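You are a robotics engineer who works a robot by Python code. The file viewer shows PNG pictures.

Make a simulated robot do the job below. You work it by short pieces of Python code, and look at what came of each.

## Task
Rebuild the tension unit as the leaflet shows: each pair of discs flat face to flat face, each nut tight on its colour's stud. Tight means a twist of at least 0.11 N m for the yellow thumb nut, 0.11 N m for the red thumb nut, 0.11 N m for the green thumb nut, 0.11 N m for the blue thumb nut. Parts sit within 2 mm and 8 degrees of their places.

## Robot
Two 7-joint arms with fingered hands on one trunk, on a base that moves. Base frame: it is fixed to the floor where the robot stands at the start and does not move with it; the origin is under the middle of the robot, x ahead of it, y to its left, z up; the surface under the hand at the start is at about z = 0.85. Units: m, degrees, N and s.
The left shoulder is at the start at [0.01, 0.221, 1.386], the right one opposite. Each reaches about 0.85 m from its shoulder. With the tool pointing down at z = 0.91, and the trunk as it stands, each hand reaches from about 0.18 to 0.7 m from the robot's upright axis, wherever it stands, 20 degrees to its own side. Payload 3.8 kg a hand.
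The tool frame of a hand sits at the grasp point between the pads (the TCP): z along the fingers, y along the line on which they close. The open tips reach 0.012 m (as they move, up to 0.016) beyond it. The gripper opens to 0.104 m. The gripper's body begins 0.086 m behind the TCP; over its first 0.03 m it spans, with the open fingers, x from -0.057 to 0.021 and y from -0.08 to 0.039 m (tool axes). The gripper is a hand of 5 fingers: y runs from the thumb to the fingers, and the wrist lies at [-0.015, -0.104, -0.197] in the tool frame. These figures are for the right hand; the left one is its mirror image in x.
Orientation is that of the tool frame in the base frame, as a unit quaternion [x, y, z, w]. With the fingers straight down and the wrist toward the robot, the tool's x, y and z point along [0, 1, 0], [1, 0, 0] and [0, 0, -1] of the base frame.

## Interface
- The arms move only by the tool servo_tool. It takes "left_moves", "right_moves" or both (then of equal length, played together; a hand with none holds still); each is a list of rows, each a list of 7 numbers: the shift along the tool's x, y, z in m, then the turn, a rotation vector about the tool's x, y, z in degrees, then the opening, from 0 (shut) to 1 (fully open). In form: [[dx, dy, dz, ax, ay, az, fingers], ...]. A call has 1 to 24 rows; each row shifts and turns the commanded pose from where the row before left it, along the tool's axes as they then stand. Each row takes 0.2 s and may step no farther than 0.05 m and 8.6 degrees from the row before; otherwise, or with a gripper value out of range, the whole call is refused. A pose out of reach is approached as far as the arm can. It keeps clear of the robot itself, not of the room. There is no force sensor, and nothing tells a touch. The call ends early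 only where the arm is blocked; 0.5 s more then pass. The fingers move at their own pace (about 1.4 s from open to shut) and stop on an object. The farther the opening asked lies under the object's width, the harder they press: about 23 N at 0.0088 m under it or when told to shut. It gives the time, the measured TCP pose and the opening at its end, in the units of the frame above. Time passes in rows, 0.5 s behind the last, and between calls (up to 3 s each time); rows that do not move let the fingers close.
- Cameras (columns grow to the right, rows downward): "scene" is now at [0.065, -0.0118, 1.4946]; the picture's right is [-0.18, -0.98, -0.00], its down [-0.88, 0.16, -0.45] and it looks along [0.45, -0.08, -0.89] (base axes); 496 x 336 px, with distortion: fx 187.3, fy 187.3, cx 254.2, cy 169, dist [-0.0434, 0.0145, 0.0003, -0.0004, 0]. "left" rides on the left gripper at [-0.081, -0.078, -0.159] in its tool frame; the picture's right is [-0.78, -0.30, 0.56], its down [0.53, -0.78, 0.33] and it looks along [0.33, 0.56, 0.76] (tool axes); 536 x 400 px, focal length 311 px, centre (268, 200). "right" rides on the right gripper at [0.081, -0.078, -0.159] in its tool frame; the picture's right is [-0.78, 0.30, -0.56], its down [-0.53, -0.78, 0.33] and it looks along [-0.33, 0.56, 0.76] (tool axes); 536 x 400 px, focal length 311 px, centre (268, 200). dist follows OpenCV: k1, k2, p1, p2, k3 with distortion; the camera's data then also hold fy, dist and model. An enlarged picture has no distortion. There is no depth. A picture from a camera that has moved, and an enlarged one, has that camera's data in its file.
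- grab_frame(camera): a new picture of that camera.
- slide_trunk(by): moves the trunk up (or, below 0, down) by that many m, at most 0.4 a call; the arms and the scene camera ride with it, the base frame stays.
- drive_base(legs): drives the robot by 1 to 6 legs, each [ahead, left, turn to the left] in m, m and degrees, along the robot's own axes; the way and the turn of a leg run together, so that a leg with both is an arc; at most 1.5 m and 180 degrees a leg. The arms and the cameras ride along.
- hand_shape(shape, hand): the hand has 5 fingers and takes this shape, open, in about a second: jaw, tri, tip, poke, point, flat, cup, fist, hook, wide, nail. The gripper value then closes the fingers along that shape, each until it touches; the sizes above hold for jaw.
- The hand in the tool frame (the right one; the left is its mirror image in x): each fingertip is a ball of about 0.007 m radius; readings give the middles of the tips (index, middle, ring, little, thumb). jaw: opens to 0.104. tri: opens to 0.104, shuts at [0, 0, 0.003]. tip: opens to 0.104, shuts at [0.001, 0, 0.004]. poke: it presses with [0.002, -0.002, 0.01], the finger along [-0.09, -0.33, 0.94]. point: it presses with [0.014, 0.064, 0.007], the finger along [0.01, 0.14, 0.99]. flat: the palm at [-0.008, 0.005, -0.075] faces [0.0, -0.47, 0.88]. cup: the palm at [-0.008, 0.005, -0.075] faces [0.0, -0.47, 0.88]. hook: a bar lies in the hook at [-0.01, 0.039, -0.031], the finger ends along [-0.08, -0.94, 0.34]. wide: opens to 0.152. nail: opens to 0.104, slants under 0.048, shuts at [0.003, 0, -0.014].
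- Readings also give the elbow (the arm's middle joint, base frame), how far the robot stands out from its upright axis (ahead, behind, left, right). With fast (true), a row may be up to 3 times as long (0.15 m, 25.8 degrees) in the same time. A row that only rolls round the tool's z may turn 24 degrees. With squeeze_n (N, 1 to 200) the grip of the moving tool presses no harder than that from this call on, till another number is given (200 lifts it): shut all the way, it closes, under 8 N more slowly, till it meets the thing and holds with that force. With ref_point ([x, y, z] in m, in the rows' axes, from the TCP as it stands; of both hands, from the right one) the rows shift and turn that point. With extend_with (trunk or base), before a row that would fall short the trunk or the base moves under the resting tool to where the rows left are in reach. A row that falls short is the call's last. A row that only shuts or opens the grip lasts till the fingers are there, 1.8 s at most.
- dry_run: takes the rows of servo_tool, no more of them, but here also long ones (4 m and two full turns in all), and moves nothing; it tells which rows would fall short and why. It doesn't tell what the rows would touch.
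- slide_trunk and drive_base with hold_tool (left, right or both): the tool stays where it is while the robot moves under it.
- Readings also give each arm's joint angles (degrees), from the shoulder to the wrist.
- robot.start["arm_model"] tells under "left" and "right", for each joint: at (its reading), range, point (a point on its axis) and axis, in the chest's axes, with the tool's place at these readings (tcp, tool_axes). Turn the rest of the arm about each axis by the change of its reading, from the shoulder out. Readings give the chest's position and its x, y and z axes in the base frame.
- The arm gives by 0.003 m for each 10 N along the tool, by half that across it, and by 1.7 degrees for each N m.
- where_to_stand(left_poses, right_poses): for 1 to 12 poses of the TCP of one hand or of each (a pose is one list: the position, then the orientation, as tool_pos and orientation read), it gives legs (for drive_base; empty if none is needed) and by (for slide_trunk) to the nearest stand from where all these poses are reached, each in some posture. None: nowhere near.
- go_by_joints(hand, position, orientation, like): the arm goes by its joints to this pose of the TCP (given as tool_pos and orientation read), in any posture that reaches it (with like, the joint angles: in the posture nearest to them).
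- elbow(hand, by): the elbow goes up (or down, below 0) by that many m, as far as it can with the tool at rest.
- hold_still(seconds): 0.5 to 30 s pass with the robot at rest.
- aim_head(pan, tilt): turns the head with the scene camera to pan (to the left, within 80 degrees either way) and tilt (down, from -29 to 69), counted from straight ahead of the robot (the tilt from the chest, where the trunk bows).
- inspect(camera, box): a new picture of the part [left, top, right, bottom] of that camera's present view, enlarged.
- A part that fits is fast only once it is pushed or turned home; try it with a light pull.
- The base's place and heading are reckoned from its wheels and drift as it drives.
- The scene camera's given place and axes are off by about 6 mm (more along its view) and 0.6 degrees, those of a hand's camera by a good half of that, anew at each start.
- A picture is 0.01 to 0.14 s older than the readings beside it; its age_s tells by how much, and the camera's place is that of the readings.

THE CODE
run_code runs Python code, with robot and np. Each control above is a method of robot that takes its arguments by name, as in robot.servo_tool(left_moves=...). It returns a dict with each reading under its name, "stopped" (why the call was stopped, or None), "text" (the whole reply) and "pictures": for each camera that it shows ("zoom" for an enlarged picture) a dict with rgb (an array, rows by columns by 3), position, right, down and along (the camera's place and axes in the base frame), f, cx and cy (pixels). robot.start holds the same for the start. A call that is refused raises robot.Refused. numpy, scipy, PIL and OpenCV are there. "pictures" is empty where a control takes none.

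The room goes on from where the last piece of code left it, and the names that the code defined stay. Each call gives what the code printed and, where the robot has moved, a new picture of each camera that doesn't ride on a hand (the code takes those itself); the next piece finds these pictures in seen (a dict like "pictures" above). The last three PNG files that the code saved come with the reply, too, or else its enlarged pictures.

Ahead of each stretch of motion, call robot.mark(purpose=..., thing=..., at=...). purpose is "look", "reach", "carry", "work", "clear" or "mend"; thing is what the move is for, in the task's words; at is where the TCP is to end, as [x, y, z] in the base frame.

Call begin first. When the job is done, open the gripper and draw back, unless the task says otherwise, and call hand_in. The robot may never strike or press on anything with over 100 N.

Request:
begin()

```text
The code runs in /workdir/runs/start0.
time_s: 0.0
left_tool_pos: [0.4274, -0.0533, 1.1026]
left_orientation: [0.707, 0.707, 0.0, 0.0]
left_gripper_width: 0.1036
left_shape: jaw
left_fingertips: [[-0.0058, 0.0583, 0.0028], [0.0104, 0.0588, 0.0044], [0.0284, 0.06, -0.0004], [0.0426, 0.0567, -0.0183], [0.0, -0.059, 0.0018]]
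left_joint angles: [45.9, 12.3, -63.6, 107.4, 13.7, -100.1, 65.9]
left_elbow: [0.2298, 0.2557, 1.1933]
right_tool_pos: [0.4016, -0.4401, 1.1225]
right_orientation: [0.707, 0.707, 0.0, 0.0]
right_gripper_width: 0.1033
right_shape: jaw
right_fingertips: [[0.0055, 0.0575, 0.003], [-0.011, 0.0585, 0.0039], [-0.0275, 0.0591, 0.0001], [-0.0434, 0.0569, -0.019], [-0.0008, -0.059, 0.0021]]
right_joint angles: [3.5, 23.6, 32.6, 116.8, 35.5, -95.1, -15.2]
right_elbow: [0.0485, -0.3547, 1.1274]
trunk travel left (down, up): [-0.456, 0.0]
robot x, y, heading: [-0.0038, 0.0016, 0.1]
stands out: [0.503, 0.336, 0.322, 0.503]
chest position: [-0.0299, 0.0, 1.3856]
chest axes: [[1.0, 0.0, -0.0002], [0.0, 1.0, 0.0001], [0.0002, -0.0001, 1.0]]
head pan, tilt: [-10.2, 62.9]
at 0 s; pictures: scene
```

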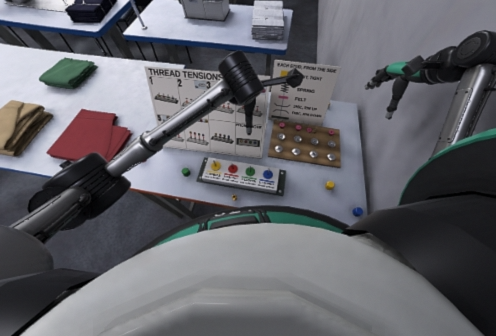

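```python
import numpy as np, json
from PIL import Image
print({k:(v if k not in('pictures','text') else None) for k,v in robot.start.items()})
def save(p,name,scale=1):
    im=Image.fromarray(p['rgb'].astype(np.uint8))
    if scale!=1: im=im.resize((int(im.width*scale),int(im.height*scale)),Image.LANCZOS)
    im.save(name)
def info(p): return {k:(np.round(v,4).tolist() if k!='rgb' and not isinstance(v,str) else (v.shape if k=='rgb' else v)) for k,v in p.items()}
r=robot.inspect(camera='scene',box=[140,55,270,160]); z1=r['pictures']['zoom']; print(info(z1)); save(z1,'a.png')
r=robot.inspect(camera='scene',box=[260,55,350,175]); z2=r['pictures']['zoom']; print(info(z2)); save(z2,'b.png')
r=robot.inspect(camera='scene',box=[170,140,300,220]); z3=r['pictures']['zoom']; print(info(z3)); save(z3,'c.png')
```

```text
{'stopped': None, 'text': None, 'time_s': 0.0, 'left_tool_pos': [0.4274, -0.0533, 1.1026], 'left_orientation': [0.707, 0.707, 0.0, 0.0], 'left_gripper_width': 0.1036, 'left_shape': 'jaw', 'left_fingertips': [[-0.0058, 0.0583, 0.0028], [0.0104, 0.0588, 0.0044], [0.0284, 0.06, -0.0004], [0.0426, 0.0567, -0.0183], [0.0, -0.059, 0.0018]], 'left_joint angles': [45.9, 12.3, -63.6, 107.4, 13.7, -100.1, 65.9], 'left_elbow': [0.2298, 0.2557, 1.1933], 'right_tool_pos': [0.4016, -0.4401, 1.1225], 'right_orientation': [0.707, 0.707, 0.0, 0.0], 'right_gripper_width': 0.1033, 'right_shape': 'jaw', 'right_fingertips': [[0.0055, 0.0575, 0.003], [-0.011, 0.0585, 0.0039], [-0.0275, 0.0591, 0.0001], [-0.0434, 0.0569, -0.019], [-0.0008, -0.059, 0.0021]], 'right_joint angles': [3.5, 23.6, 32.6, 116.8, 35.5, -95.1, -15.2], 'right_elbow': [0.0485, -0.3547, 1.1274], 'trunk travel left (down, up)': [-0.456, 0.0], 'robot x, y, heading': [-0.0038, 0.0016, 0.1], 'stands out': [0.503, 0.336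, 0.322, 0.503], 'chest position': [-0.0299, 0.0, 1.3856], 'chest axes': [[1.0, 0.0, -0.0002], [0.0, 1.0, 0.0001], [0.0002, -0.0001, 1.0]], 'head pan, tilt': [-10.2, 62.9], 'pictures': None, 'arm_model': {'left': {'at': [45.94, 12.29, -63.62, 107.41, 13.66, -100.07, 65.92], 'range': [[-66.0, 170.0], [-23.0, 147.0], [-147.0, 147.0], [2.0, 144.0], [-164.0, 164.0], [-115.0, 115.0], [-172.0, 172.0]], 'point': [[0.0398, 0.1522, 0.0002], [0.0398, 0.2212, 0.0002], [0.1013, 0.2399, -0.0593], [0.2581, 0.2575, -0.1927], [0.3044, 0.1614, -0.1701], [0.3525, -0.0391, -0.085], [0.3856, -0.0391, -0.129]], 'axis': [[0.0, -1.0, 0.0001], [0.6954, 0.0001, 0.7187], [-0.7022, -0.2127, 0.6795], [-0.555, -0.4342, -0.7095], [-0.2154, 0.8989, -0.3816], [-0.7291, -0.408, -0.5495], [-0.6019, 0.0002, 0.7985]], 'slides': [False, False, False, False, False, False, False], 'tcp': [0.4569, -0.0541, -0.2823], 'tool_axes': [[0.0001, 1.0, -0.0002], [1.0, -0.0001, 0.0002], [0.0002, -0.0002, -1.0]]}, 'right': {'at': [3.51, 23.63, 32.6, 116.76, 35.54, -95.14, -15.16], 'range': [[-66.0, 170.0], [-23.0, 147.0], [-147.0, 147.0], [2.0, 144.0], [-164.0, 164.0], [-115.0, 115.0], [-172.0, 172.0]], 'point': [[0.0398, -0.1519, 0.0003], [0.0398, -0.221, 0.0003], [0.0447, -0.2561, -0.0798], [0.0807, -0.3526, -0.2588], [0.1681, -0.3971, -0.2112], [0.3273, -0.4552, -0.0662], [0.3604, -0.4552, -0.1101]], 'axis': [[0.0, -1.0, 0.0001], [-0.9981, 0.0, -0.0613], [0.0562, -0.4009, -0.9144], [-0.5585, -0.7718, 0.3041], [0.7137, -0.2603, 0.6503], [-0.2087, -0.9652, -0.1573], [0.602, -0.0001, -0.7985]], 'slides': [False, False, False, False, False, False, False], 'tcp': [0.4318, -0.4402, -0.2634], 'tool_axes': [[0.0, 1.0, -0.0001], [1.0, 0.0, 0.0003], [0.0003, -0.0001, -1.0]]}}}
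{'position': [0.065, -0.0118, 1.4946], 'right': [-0.1778, -0.9841, -0.0001], 'down': [-0.8764, 0.1583, -0.4548], 'along': [0.4476, -0.0808, -0.8906], 'f': 573.9, 'cx': 402.6, 'cy': 358.3, 'age_s': 0.019, 'rgb': (331, 496, 3)}
{'position': [0.065, -0.0118, 1.4946], 'right': [-0.1778, -0.9841, -0.0001], 'down': [-0.8764, 0.1583, -0.4548], 'along': [0.4476, -0.0808, -0.8906], 'f': 504.3, 'cx': 107.9, 'cy': 314.2, 'age_s': 0.019, 'rgb': (331, 496, 3)}
{'position': [0.065, -0.0118, 1.4946], 'right': [-0.1778, -0.9841, -0.0001], 'down': [-0.8764, 0.1583, -0.4548], 'along': [0.4476, -0.0808, -0.8906], 'f': 708.3, 'cx': 321.7, 'cy': 123.0, 'age_s': 0.019, 'rgb': (331, 496, 3)}
at 0 s; pictures: a.png, b.png, c.png
```

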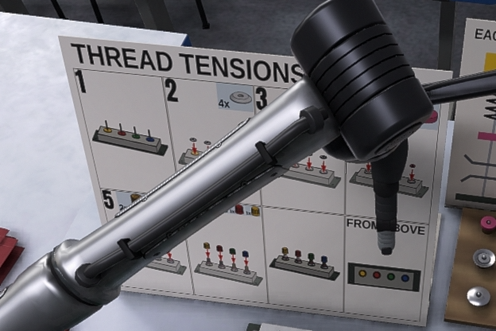

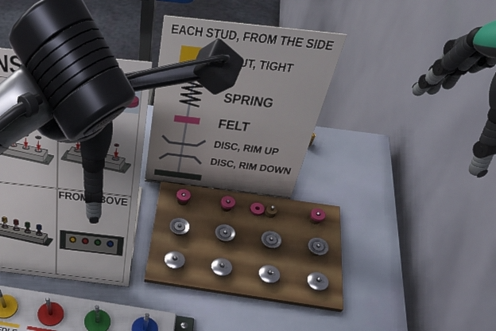

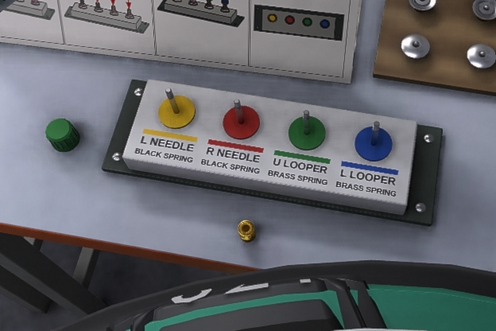

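```python
r=robot.grab_frame(camera='left'); L0=r['pictures']['left']; print(info(L0)); save(L0,'a.png',2)
r=robot.grab_frame(camera='right'); R0=r['pictures']['right']; print(info(R0)); save(R0,'b.png',2)
r=robot.grab_frame(camera='scene'); S0=r['pictures']['scene']; print(info(S0)); save(S0,'c.png',2.5)
```

```text
{'position': [0.3481, -0.134, 1.2602], 'right': [-0.2949, -0.7763, -0.5571], 'down': [-0.7771, 0.5341, -0.3329], 'along': [0.556, 0.3349, -0.7608], 'f': 310.8, 'cx': 268.0, 'cy': 200.0, 'age_s': 0.043, 'rgb': (400, 536, 3)}
{'position': [0.324, -0.36, 1.2806], 'right': [0.2966, -0.7762, 0.5562], 'down': [-0.777, -0.5348, -0.3319], 'along': [0.5551, -0.3337, -0.7619], 'f': 310.8, 'cx': 268.0, 'cy': 200.0, 'age_s': 0.035, 'rgb': (400, 536, 3)}
{'position': [0.065, -0.0118, 1.4946], 'right': [-0.1778, -0.9841, -0.0001], 'down': [-0.8764, 0.1583, -0.4548], 'along': [0.4476, -0.0808, -0.8906], 'f': 187.3, 'cx': 254.2, 'cy': 169.0, 'fy': 187.3, 'dist': [-0.0434, 0.0145, 0.0003, -0.0004, 0.0], 'model': 'radial', 'age_s': 0.019, 'rgb': (336, 496, 3)}
at 0 s; pictures: a.png, b.png, c.png
```

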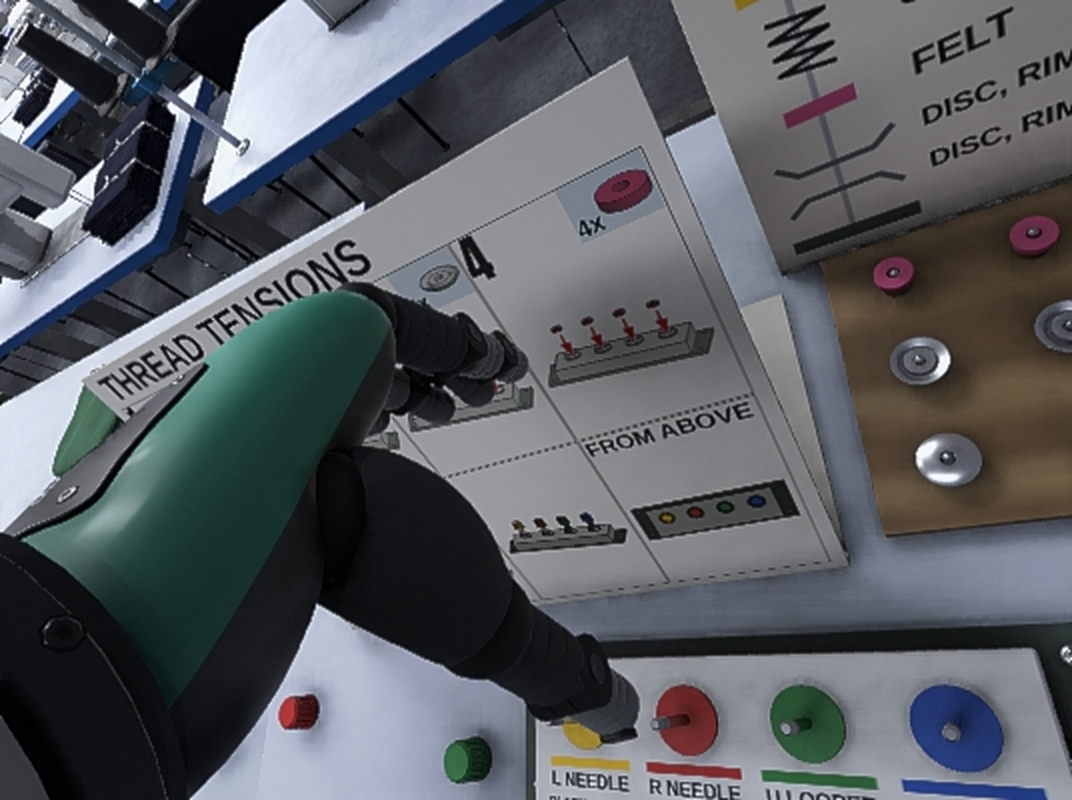

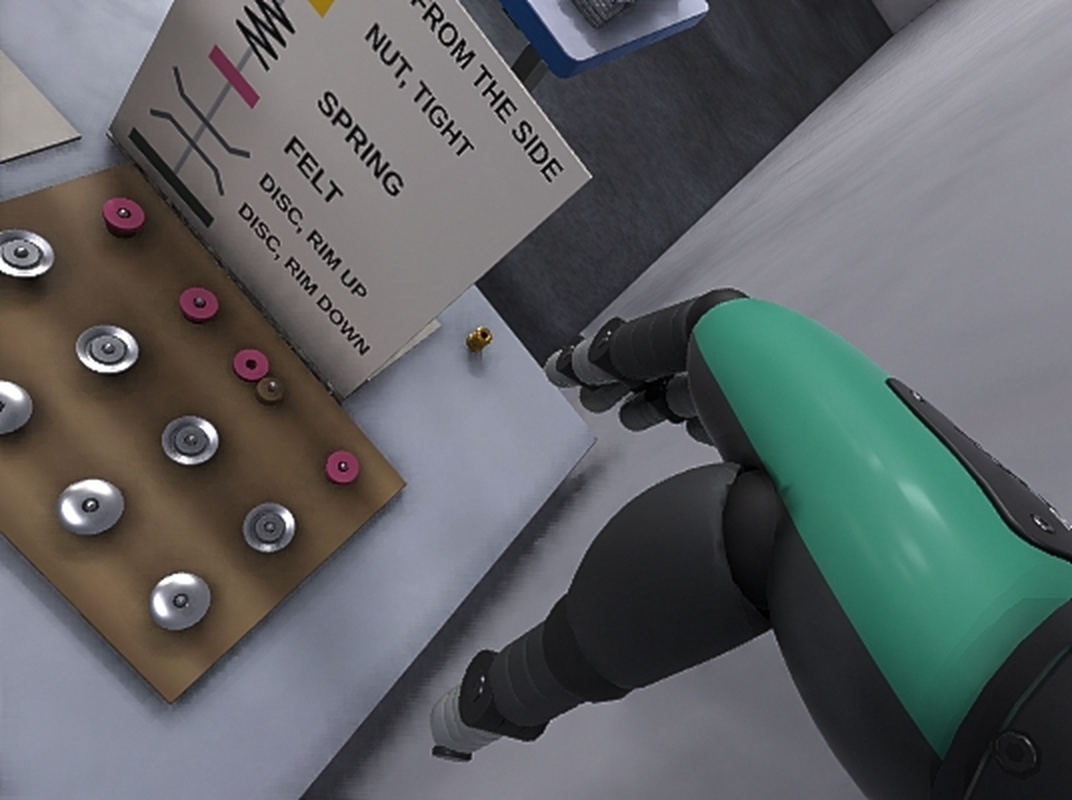

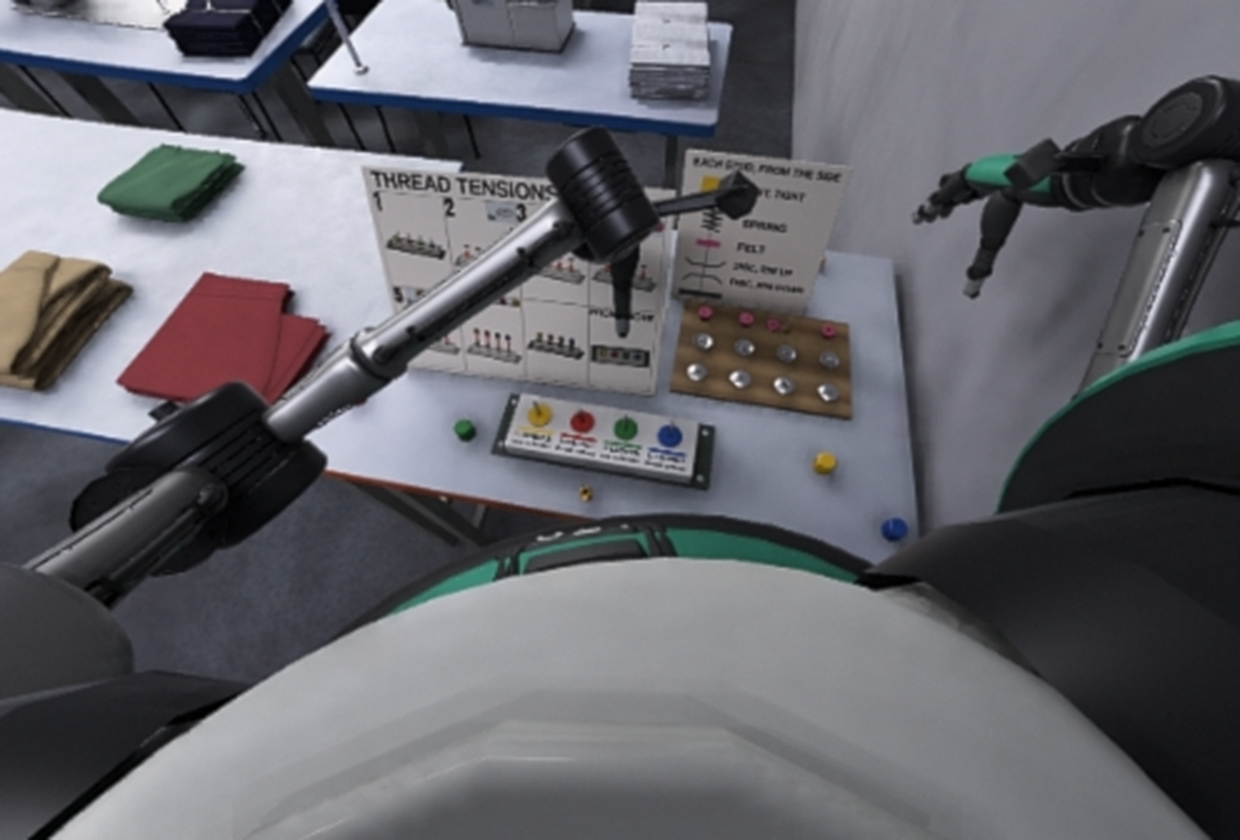

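```python
def zoom(cam,box,name=None,scale=2):
    r=robot.inspect(camera=cam,box=[int(b) for b in box]); p=r['pictures']['zoom']
    if name: save(p,name,scale)
    return p
za=zoom('scene',[30,130,150,210],'a.png')
zb=zoom('scene',[280,150,380,230],'b.png')
zc=zoom('right',[0,80,220,330],'c.png')
```

```text
at 0 s; pictures: a.png, b.png, c.png
```

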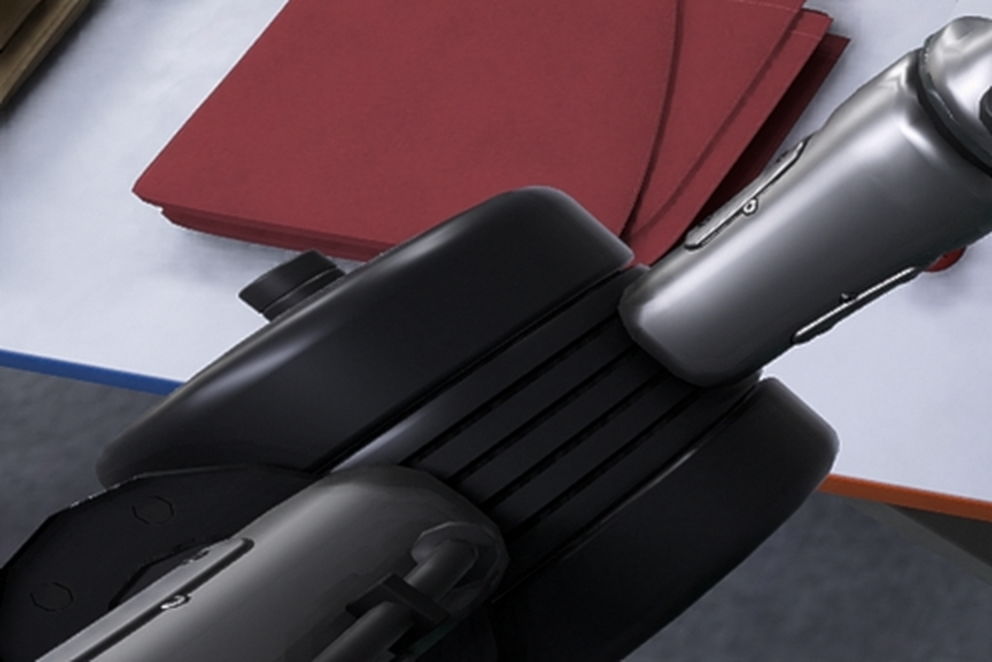

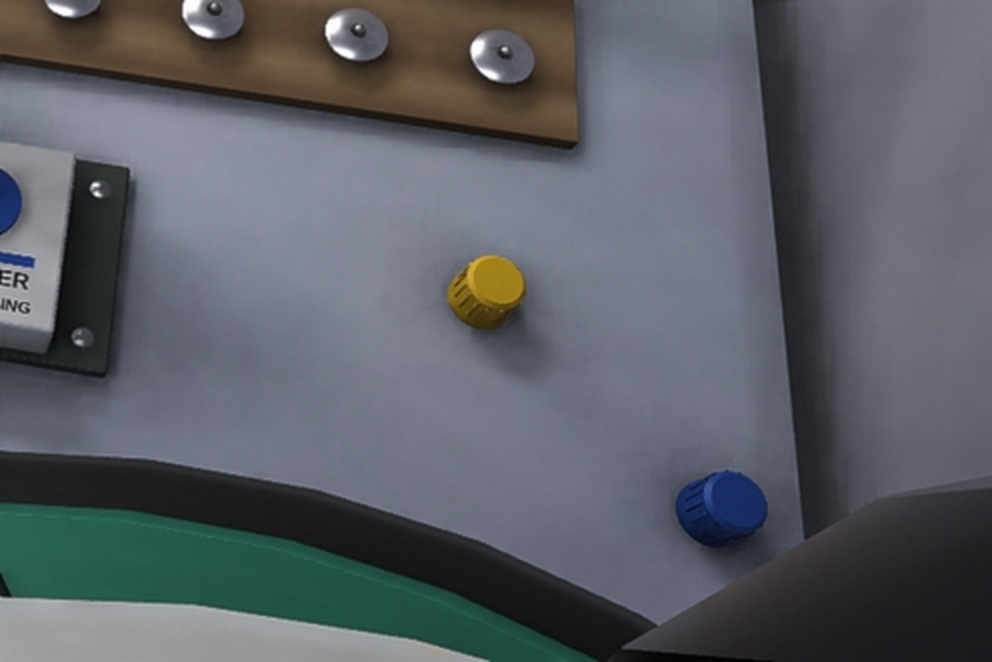

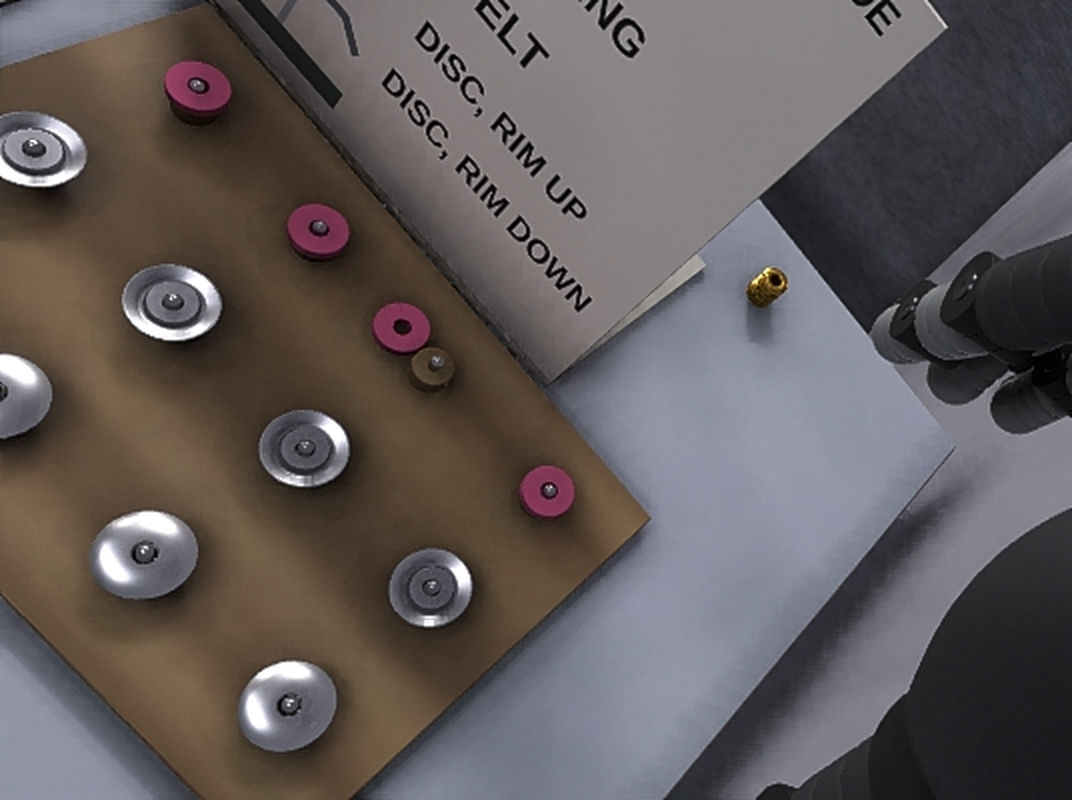

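```python
za=zoom('right',[100,160,190,250],'a.png')
zb=zoom('right',[20,200,160,320],'b.png')
zc=zoom('left',[260,320,536,400],'c.png')
print(info(za))
```

```text
{'position': [0.324, -0.36, 1.2806], 'right': [0.2966, -0.7762, 0.5562], 'down': [-0.777, -0.5348, -0.3319], 'along': [0.5551, -0.3337, -0.7619], 'f': 1381.1, 'cx': 814.7, 'cy': 177.8, 'age_s': 0.035, 'rgb': (400, 536, 3)}
at 0 s; pictures: a.png, b.png, c.png
```

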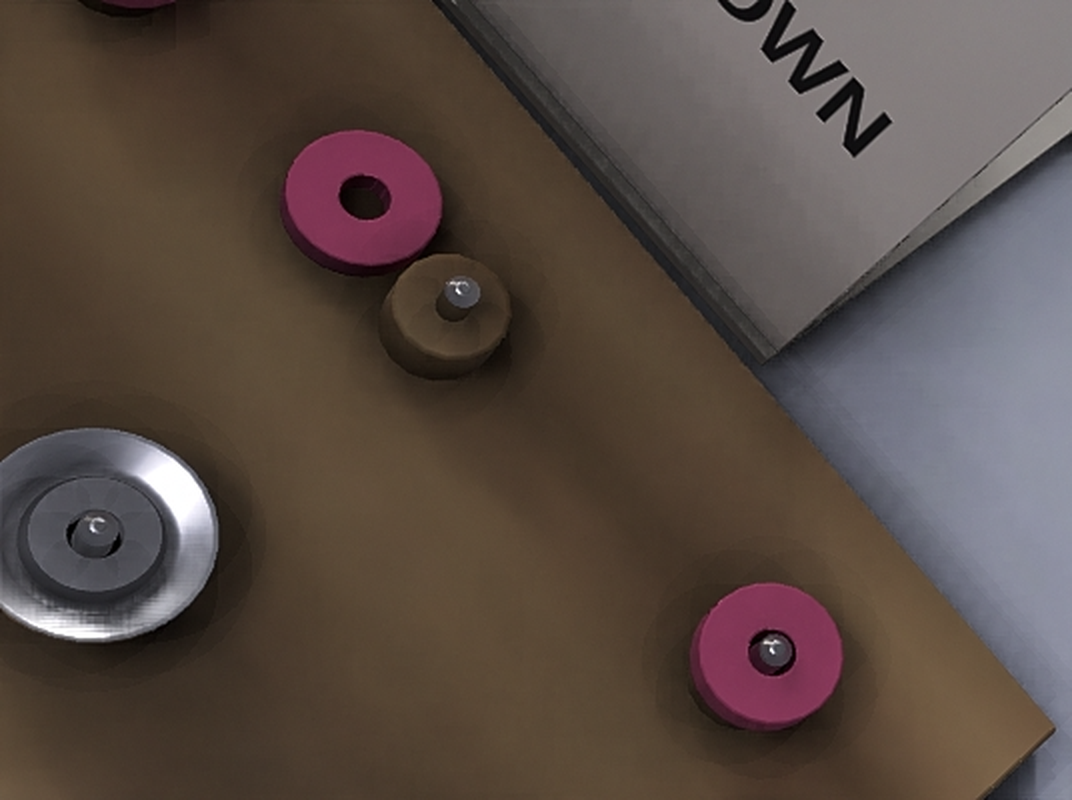

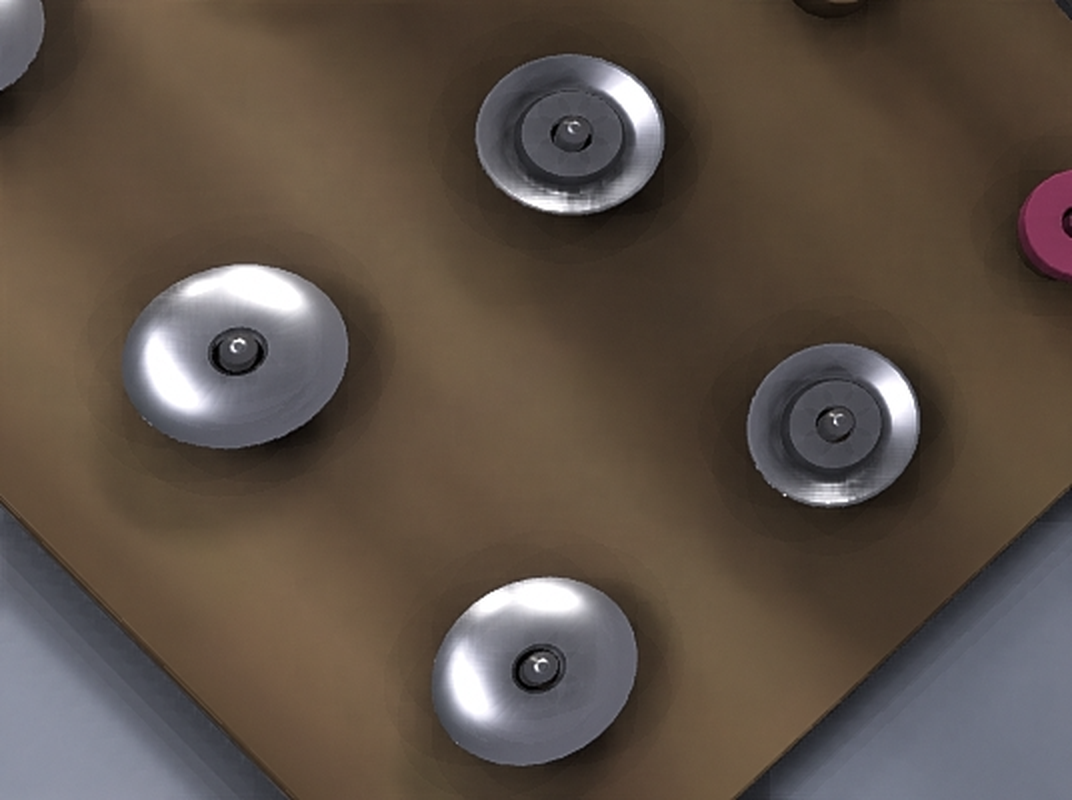

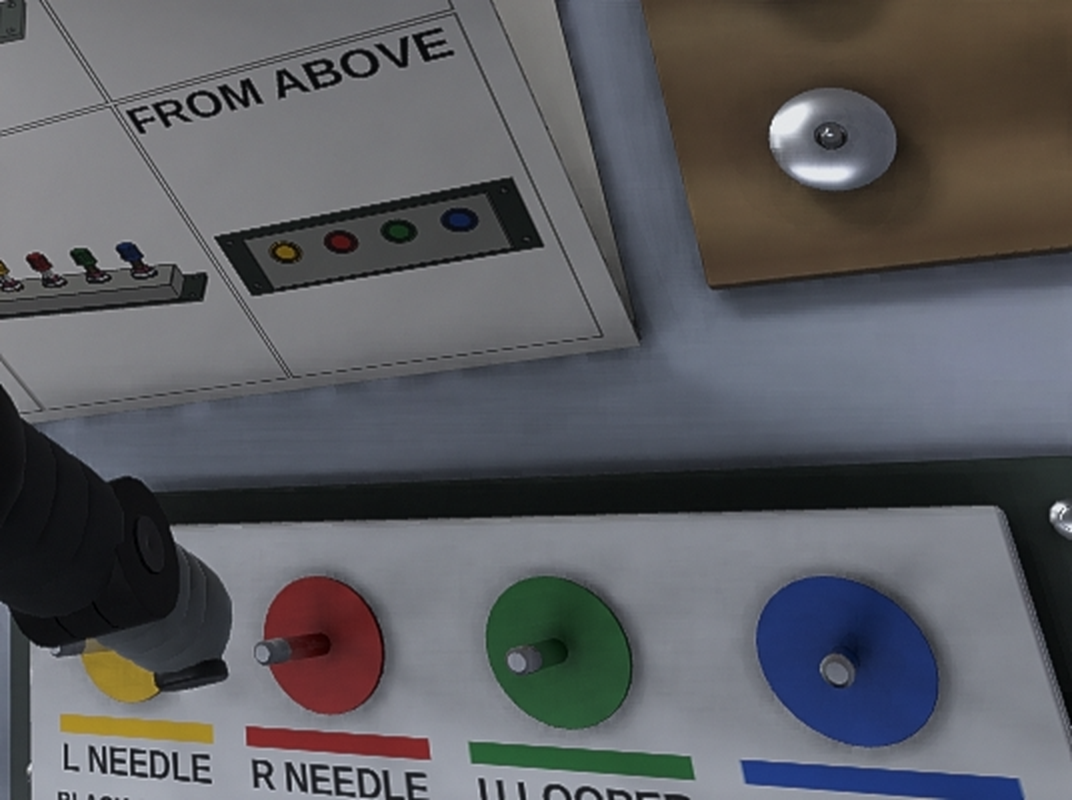

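```python
za=zoom('left',[180,50,430,300],'a.png')
zb=zoom('left',[100,290,280,400],'b.png')
zc=zoom('scene',[150,100,240,160],'c.png')
```

```text
at 0 s; pictures: a.png, b.png, c.png
```

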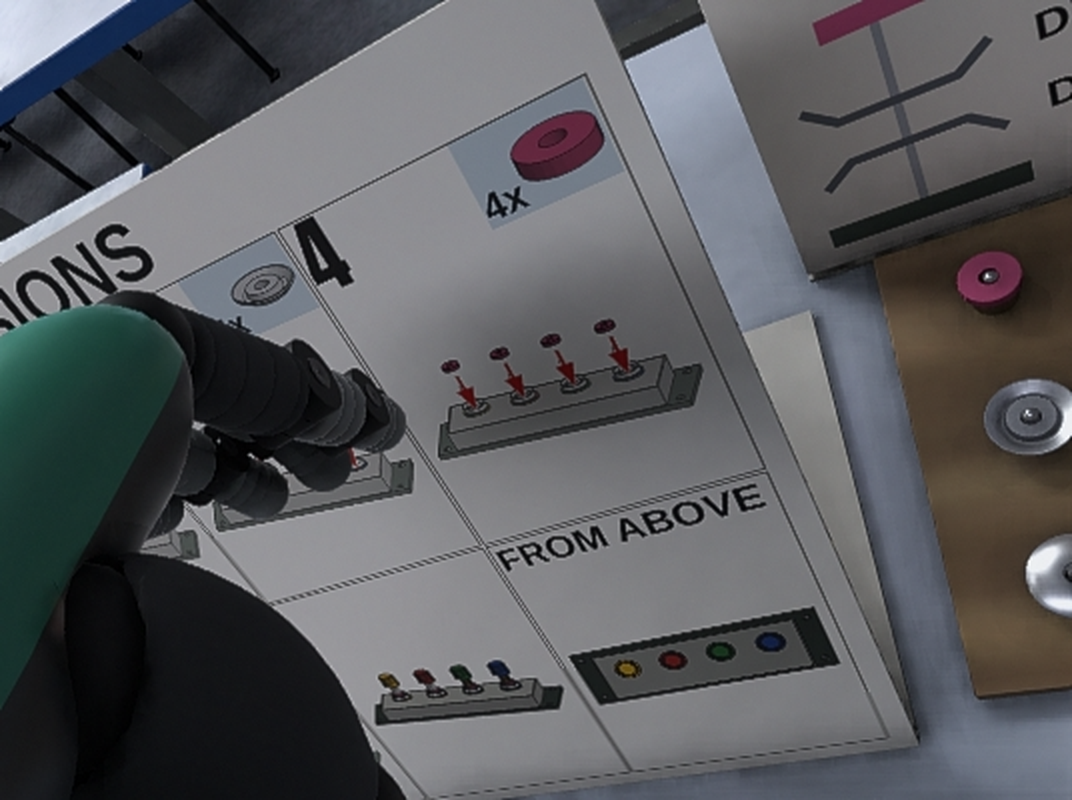

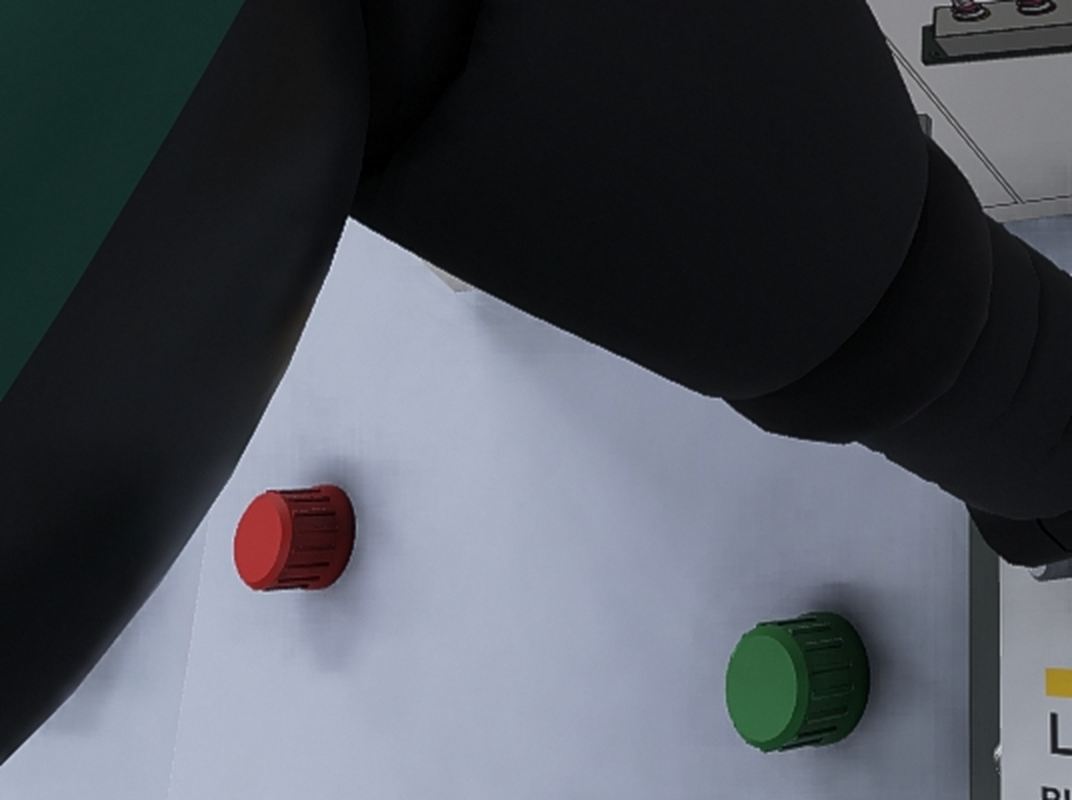

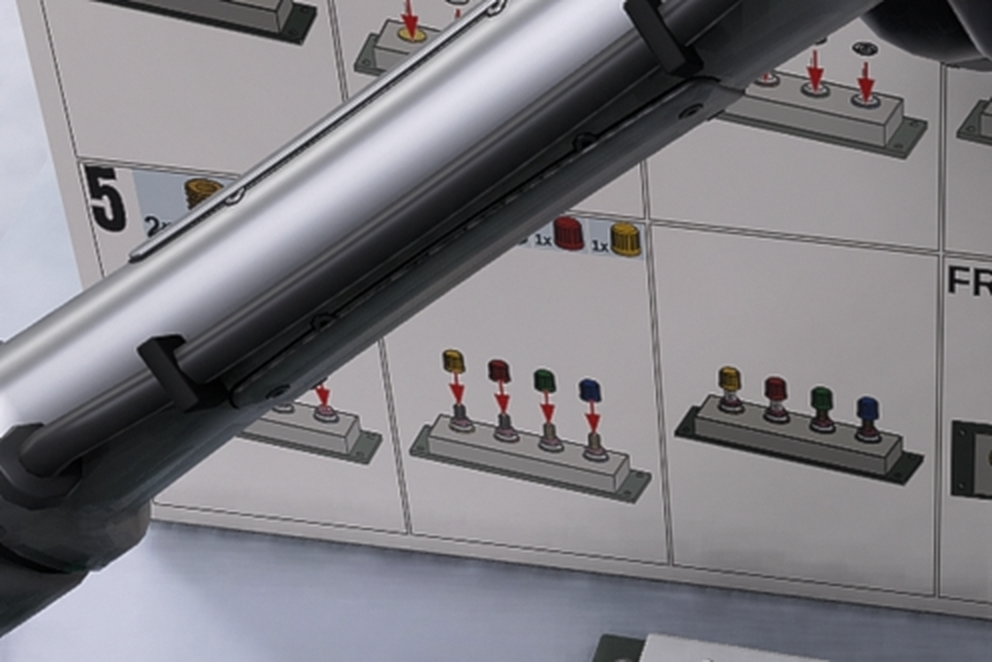

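```python
import time, cv2
from scipy.spatial.transform import Rotation as Rot
from scipy.optimize import least_squares
np.set_printoptions(precision=4,suppress=True,linewidth=160)
def camR(p): 
    M=np.array([p['right'],p['down'],p['along']],float).T
    U,_,Vt=np.linalg.svd(M); return U@Vt
def ray(p,u,v):
    x=(u-p['cx'])/p['f']; y=(v-p['cy'])/p.get('fy',p['f'])
    if 'dist' in p and p['dist'] is not None:
        q=cv2.undistortPoints(np.array([[[x,y]]]),np.eye(3),np.array(p['dist'],float))[0,0]; x,y=q
    d=camR(p)@np.array([x,y,1.0]); return np.array(p['position'],float), d/np.linalg.norm(d)
def proj(p,X):
    X=np.asarray(X,float); c=(X-np.array(p['position']))@camR(p)
    x=c[...,0]/c[...,2]; y=c[...,1]/c[...,2]
    if 'dist' in p and p['dist'] is not None:
        k1,k2,p1,p2,k3=p['dist']; r2=x*x+y*y; s=1+k1*r2+k2*r2*r2+k3*r2**3
        x,y=x*s+2*p1*x*y+p2*(r2+2*x*x), y*s+p1*(r2+2*y*y)+2*p2*x*y
    return np.stack([x*p['f']+p['cx'],y*p['f']+p['cy']],-1)
def hit(p,u,v,z):
    o,d=ray(p,u,v); return o+d*(z-o[2])/d[2]
def tri(obs):
    A=np.zeros((3,3));b=np.zeros(3);rs=[ray(*o) for o in obs]
    for o,d in rs:
        P=np.eye(3)-np.outer(d,d);A+=P;b+=P@o
    X=np.linalg.solve(A,b)
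    return X,[float(np.round(np.linalg.norm(np.cross(X-o,d))*1000,2)) for o,d in rs]
sU=zoom('scene',[195,150,290,200],'a.png')
sB=zoom('scene',[265,115,345,172],'b.png')
lU=zoom('left',[290,320,510,400],'c.png')
```

```text
at 0 s; pictures: a.png, b.png, c.png
```

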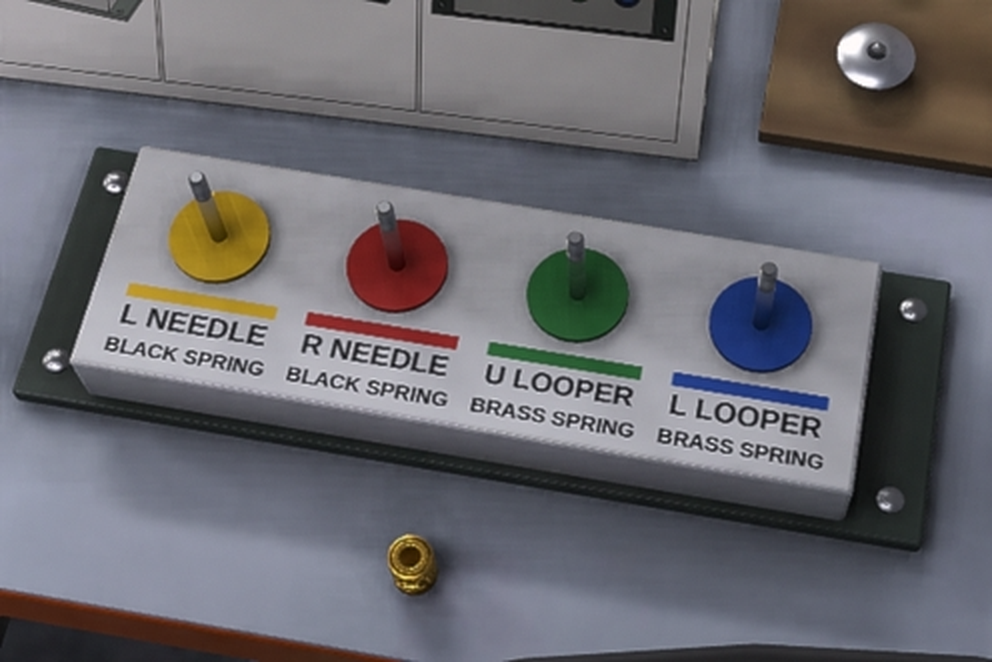

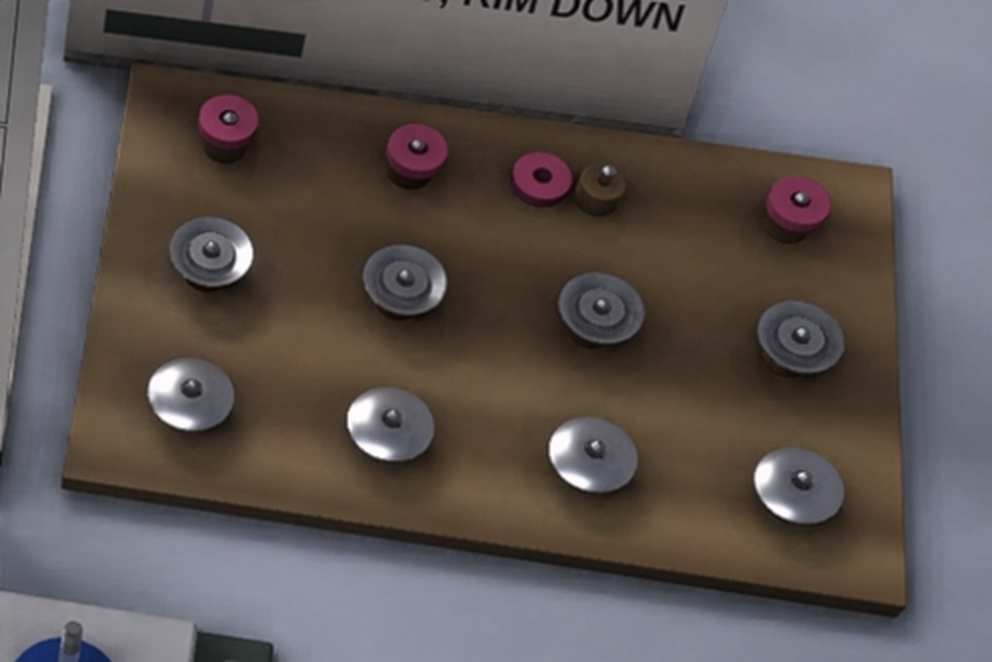

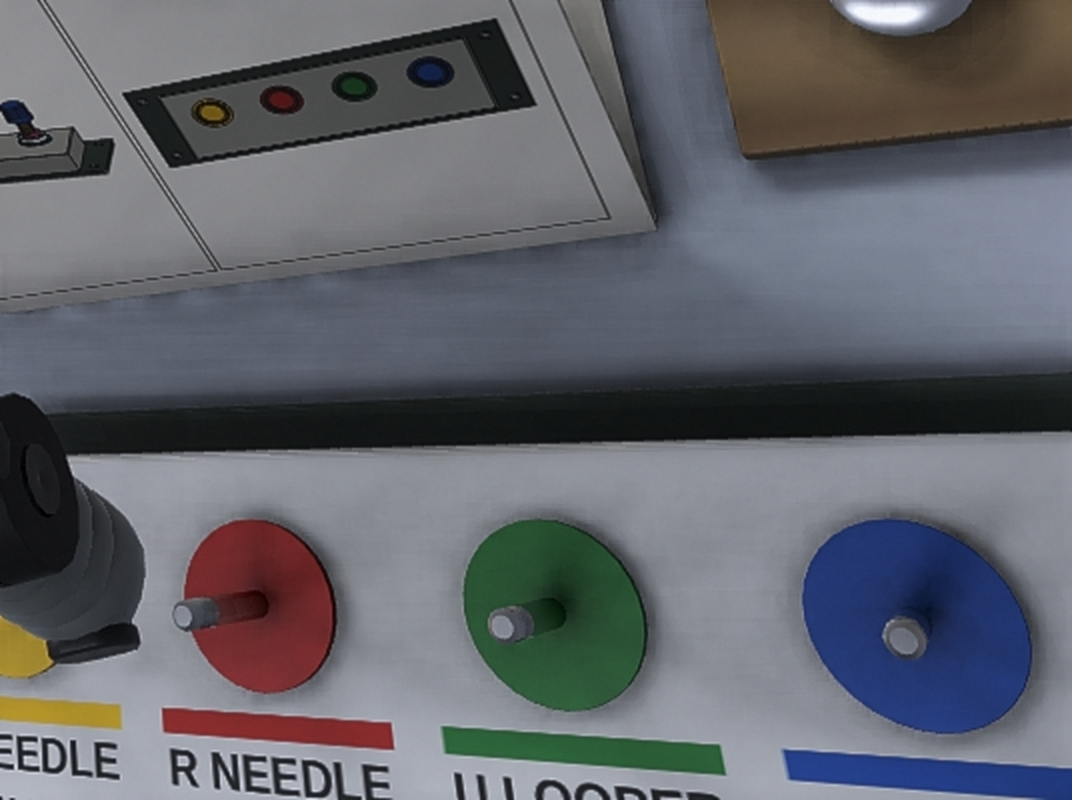

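```python
def H(p,u,v): return (p,u/2,v/2)
for n,a,b in [('red top',(385,207),(184,615)),('green top',(575,238),(504,625)),('blue top',(769,269),(904,638)),
              ('red base',(397,265),(259,605)),('green base',(577,295),(555,614)),('blue base',(761,324),(917,625))]:
    print(n,*tri([H(sU,*a),H(lU,*b)]))
# pegs
sp={'f1':(229,117),'f2':(417,146),'f3':(607,172),'f4':(801,198),'u1':(211,248),'u2':(405,276),'u3':(601,305),'u4':(801,333),'d1':(191,386),'d2':(392,416),'d3':(596,447),'d4':(802,479)}
rp={'f1':(123,212),'f2':(199,302),'f3':(272,385),'f4':(343,466),'u1':(22,251),'u2':(108,348),'u3':(191,440),'u4':(270,526),'d2':(0,405),'d3':(91,505),'d4':(181,600)}
lp={'f1':(893,272),'f2':(1034,233),'u1':(919,358),'d1':(947,457)}
for k in sp:
    ob=[H(sB,*sp[k])]
    if k in rp: ob.append(H(R0,*rp[k]))
    if k in lp: ob.append(H(L0,*lp[k]))
    print(k,*tri(ob))
print('board corner FR',*tri([H(sB,906,606),H(R0,171,703)]))
print('board corner BR',*tri([H(sB,891,169),H(R0,405,485)]))
print('board corner FL',*tri([H(sB,62,479),H(L0,886,533)]))
print('leaflet2 top R',*tri([(S0,852/2.5,165/2.5),H(R0,592,178)]))
print('leaflet2 bot R',*tri([H(sB,682,133),H(R0,343,400)]))
print('leaflet2 bot L',*tri([H(sB,65,60),H(R0,108,135),H(L0,784,273)]))
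print('leaflet1 bot R',*tri([H(sU,697,159),H(L0,847,566)]))
print('leaflet1 top R',*tri([(S0,676/2.5,189/2.5),H(L0,627,58)]))
print('leaflet1 top L',*tri([(S0,361/2.5,167/2.5),H(L0,81,375)]))
print('table corner',*tri([(S0,893/2.5,258/2.5),H(R0,596,440)]))
for n,(u,v) in {'green':(464,430),'yellow':(825,462),'blue':(893,529),'spring':(586,492)}.items(): print(n,hit(S0,u/2.5,v/2.5,0.865))
print('red',hit(L0,298/2,711/2,0.862),'green',hit(L0,467/2,760/2,0.862),'spr',hit(R0,480/2,338/2,0.86))
```

```text
red top [0.3772 0.0081 0.9424] [0.57, 0.57]
green top [ 0.3556 -0.0504  0.9417] [0.39, 0.39]
blue top [ 0.334  -0.109   0.9415] [0.09, 0.09]
red base [0.3769 0.0083 0.9018] [0.62, 0.62]
green base [ 0.3551 -0.0503  0.9013] [0.44, 0.44]
blue base [ 0.3334 -0.109   0.9019] [0.05, 0.05]
f1 [ 0.5608 -0.2217  0.8717] [4.13, 2.14, 3.63]
f2 [ 0.5366 -0.288   0.8686] [4.89, 2.62, 3.9]
f3 [ 0.5131 -0.3548  0.8706] [3.63, 3.63]
f4 [ 0.4889 -0.4213  0.8704] [4.29, 4.29]
u1 [ 0.5037 -0.2013  0.8716] [4.18, 2.81, 3.32]
u2 [ 0.4799 -0.2683  0.8721] [3.9, 3.9]
u3 [ 0.456  -0.3342  0.8707] [4.55, 4.55]
u4 [ 0.4318 -0.3996  0.8716] [4.72, 4.72]
d1 [ 0.4398 -0.1755  0.8925] [0.45, 0.45]
d2 [ 0.4245 -0.2485  0.8706] [4.36, 4.36]
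d3 [ 0.3991 -0.3132  0.8724] [4.73, 4.73]
d4 [ 0.3748 -0.3785  0.8723] [5.07, 5.07]
board corner FR [ 0.3287 -0.4033  0.8589] [5.25, 5.25]
board corner BR [ 0.5061 -0.4698  0.8552] [4.67, 4.67]
board corner FL [ 0.4241 -0.1299  0.8713] [0.07, 0.07]
leaflet2 top R [ 0.6389 -0.4378  1.0658] [2.11, 2.11]
leaflet2 bot R [ 0.542  -0.4015  0.8483] [3.77, 3.77]
leaflet2 bot L [ 0.619  -0.1739  0.8489] [3.42, 1.76, 2.88]
leaflet1 bot R [ 0.4166 -0.1041  0.8736] [0.68, 0.68]
leaflet1 top R [ 0.5583 -0.1509  1.117 ] [3.5, 3.5]
leaflet1 top L [0.6869 0.2385 1.1161] [0.79, 0.79]
table corner [ 0.6418 -0.6183  0.8535] [4.93, 4.93]
green [0.4149 0.1874 0.865 ]
yellow [ 0.2687 -0.3293  0.865 ]
blue [ 0.1575 -0.3871  0.865 ]
spring [0.2859 0.019  0.865 ]
red [0.5043 0.3675 0.862 ] green [0.41   0.1921 0.862 ] spr [ 0.6512 -0.4737  0.86  ]
at 0 s; pictures: none, as the robot has not moved
```

```python
th=np.radians(-20.2); eu=np.array([np.cos(th),np.sin(th),0]); ev=np.array([-np.sin(th),np.cos(th),0])
def ortho(p,z=0.85,u0=0.15,u1=0.9,v0=-0.5,v1=0.75,res=0.00125):
    us=np.arange(u1,u0,-res); vs=np.arange(v1,v0,-res)
    X=us[:,None,None]*eu+vs[None,:,None]*ev+np.array([0,0,z])
    q=proj(p,X).astype(np.float32)-0.5
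    dep=(X-np.array(p['position']))@np.array(p['along'])
    q[dep<0.02]=-10
    im=cv2.remap(p['rgb'].astype(np.uint8),q[...,0],q[...,1],cv2.INTER_CUBIC)
    for u in np.arange(np.ceil(u0*10)/10,u1,0.1):
        y=int((u1-u)/res); cv2.line(im,(0,y),(12,y),(255,255,0),1); cv2.putText(im,'%.1f'%u,(14,y+4),0,0.4,(255,255,0),1)
    for v in np.arange(np.ceil(v0*10)/10,v1,0.1):
        x=int((v1-v)/res); cv2.line(im,(x,0),(x,12),(255,255,0),1); cv2.putText(im,'%.1f'%v,(x-10,24),0,0.4,(255,255,0),1)
    return im
for p,n in((S0,'a'),(L0,'b'),(R0,'c')): Image.fromarray(ortho(p)).save(n+'.png')
for uv in [(560,335),(890,30)]:
    X=hit(R0,uv[0]/2,uv[1]/2,0); print('wall foot',X,X@eu,X@ev)
```

```text
wall foot [ 1.4996 -0.9185  0.    ] 1.7245565536250147 -0.3442205557399786
wall foot [ 6.4629 -2.7268  0.    ] 7.006924442288629 -0.32745158503520905
at 0 s; pictures: a.png, b.png, c.png
```

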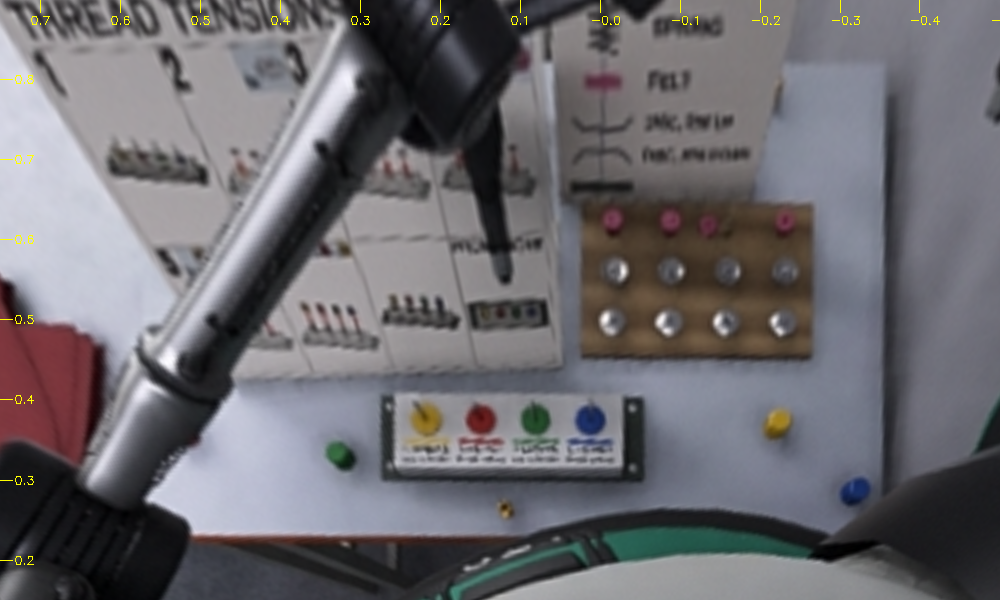

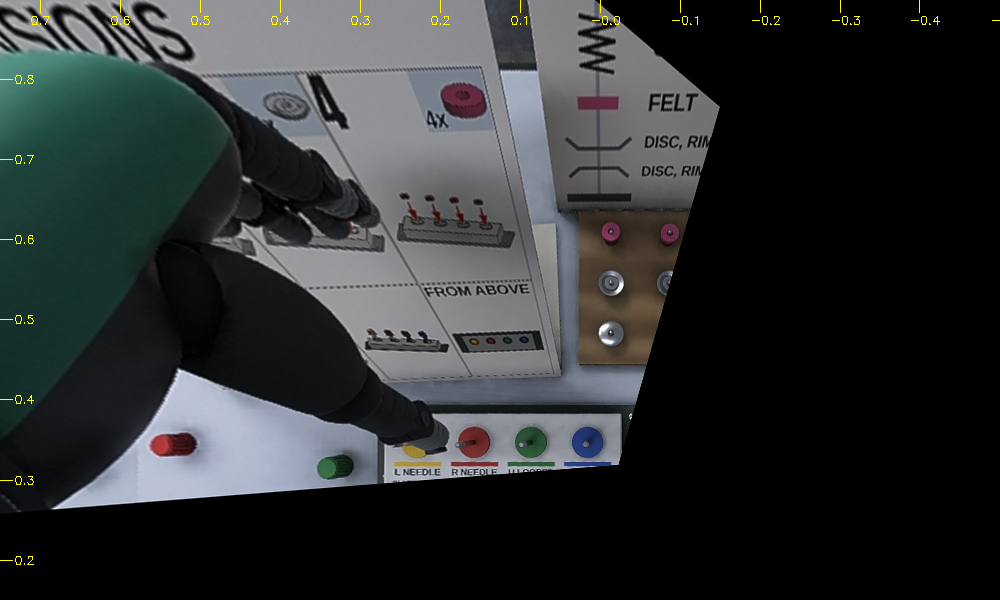

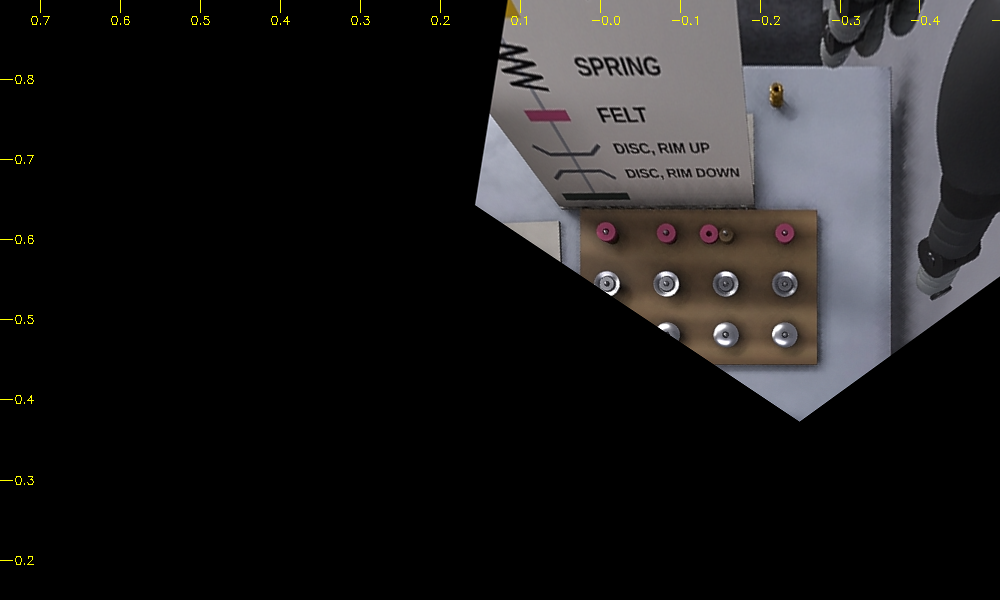

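```python
za=zoom('scene',[270,0,420,110],'a.png')
zb=zoom('right',[220,0,470,200],'b.png')
zc=zoom('right',[130,130,380,400],'c.png')
```

```text
at 0 s; pictures: a.png, b.png, c.png
```

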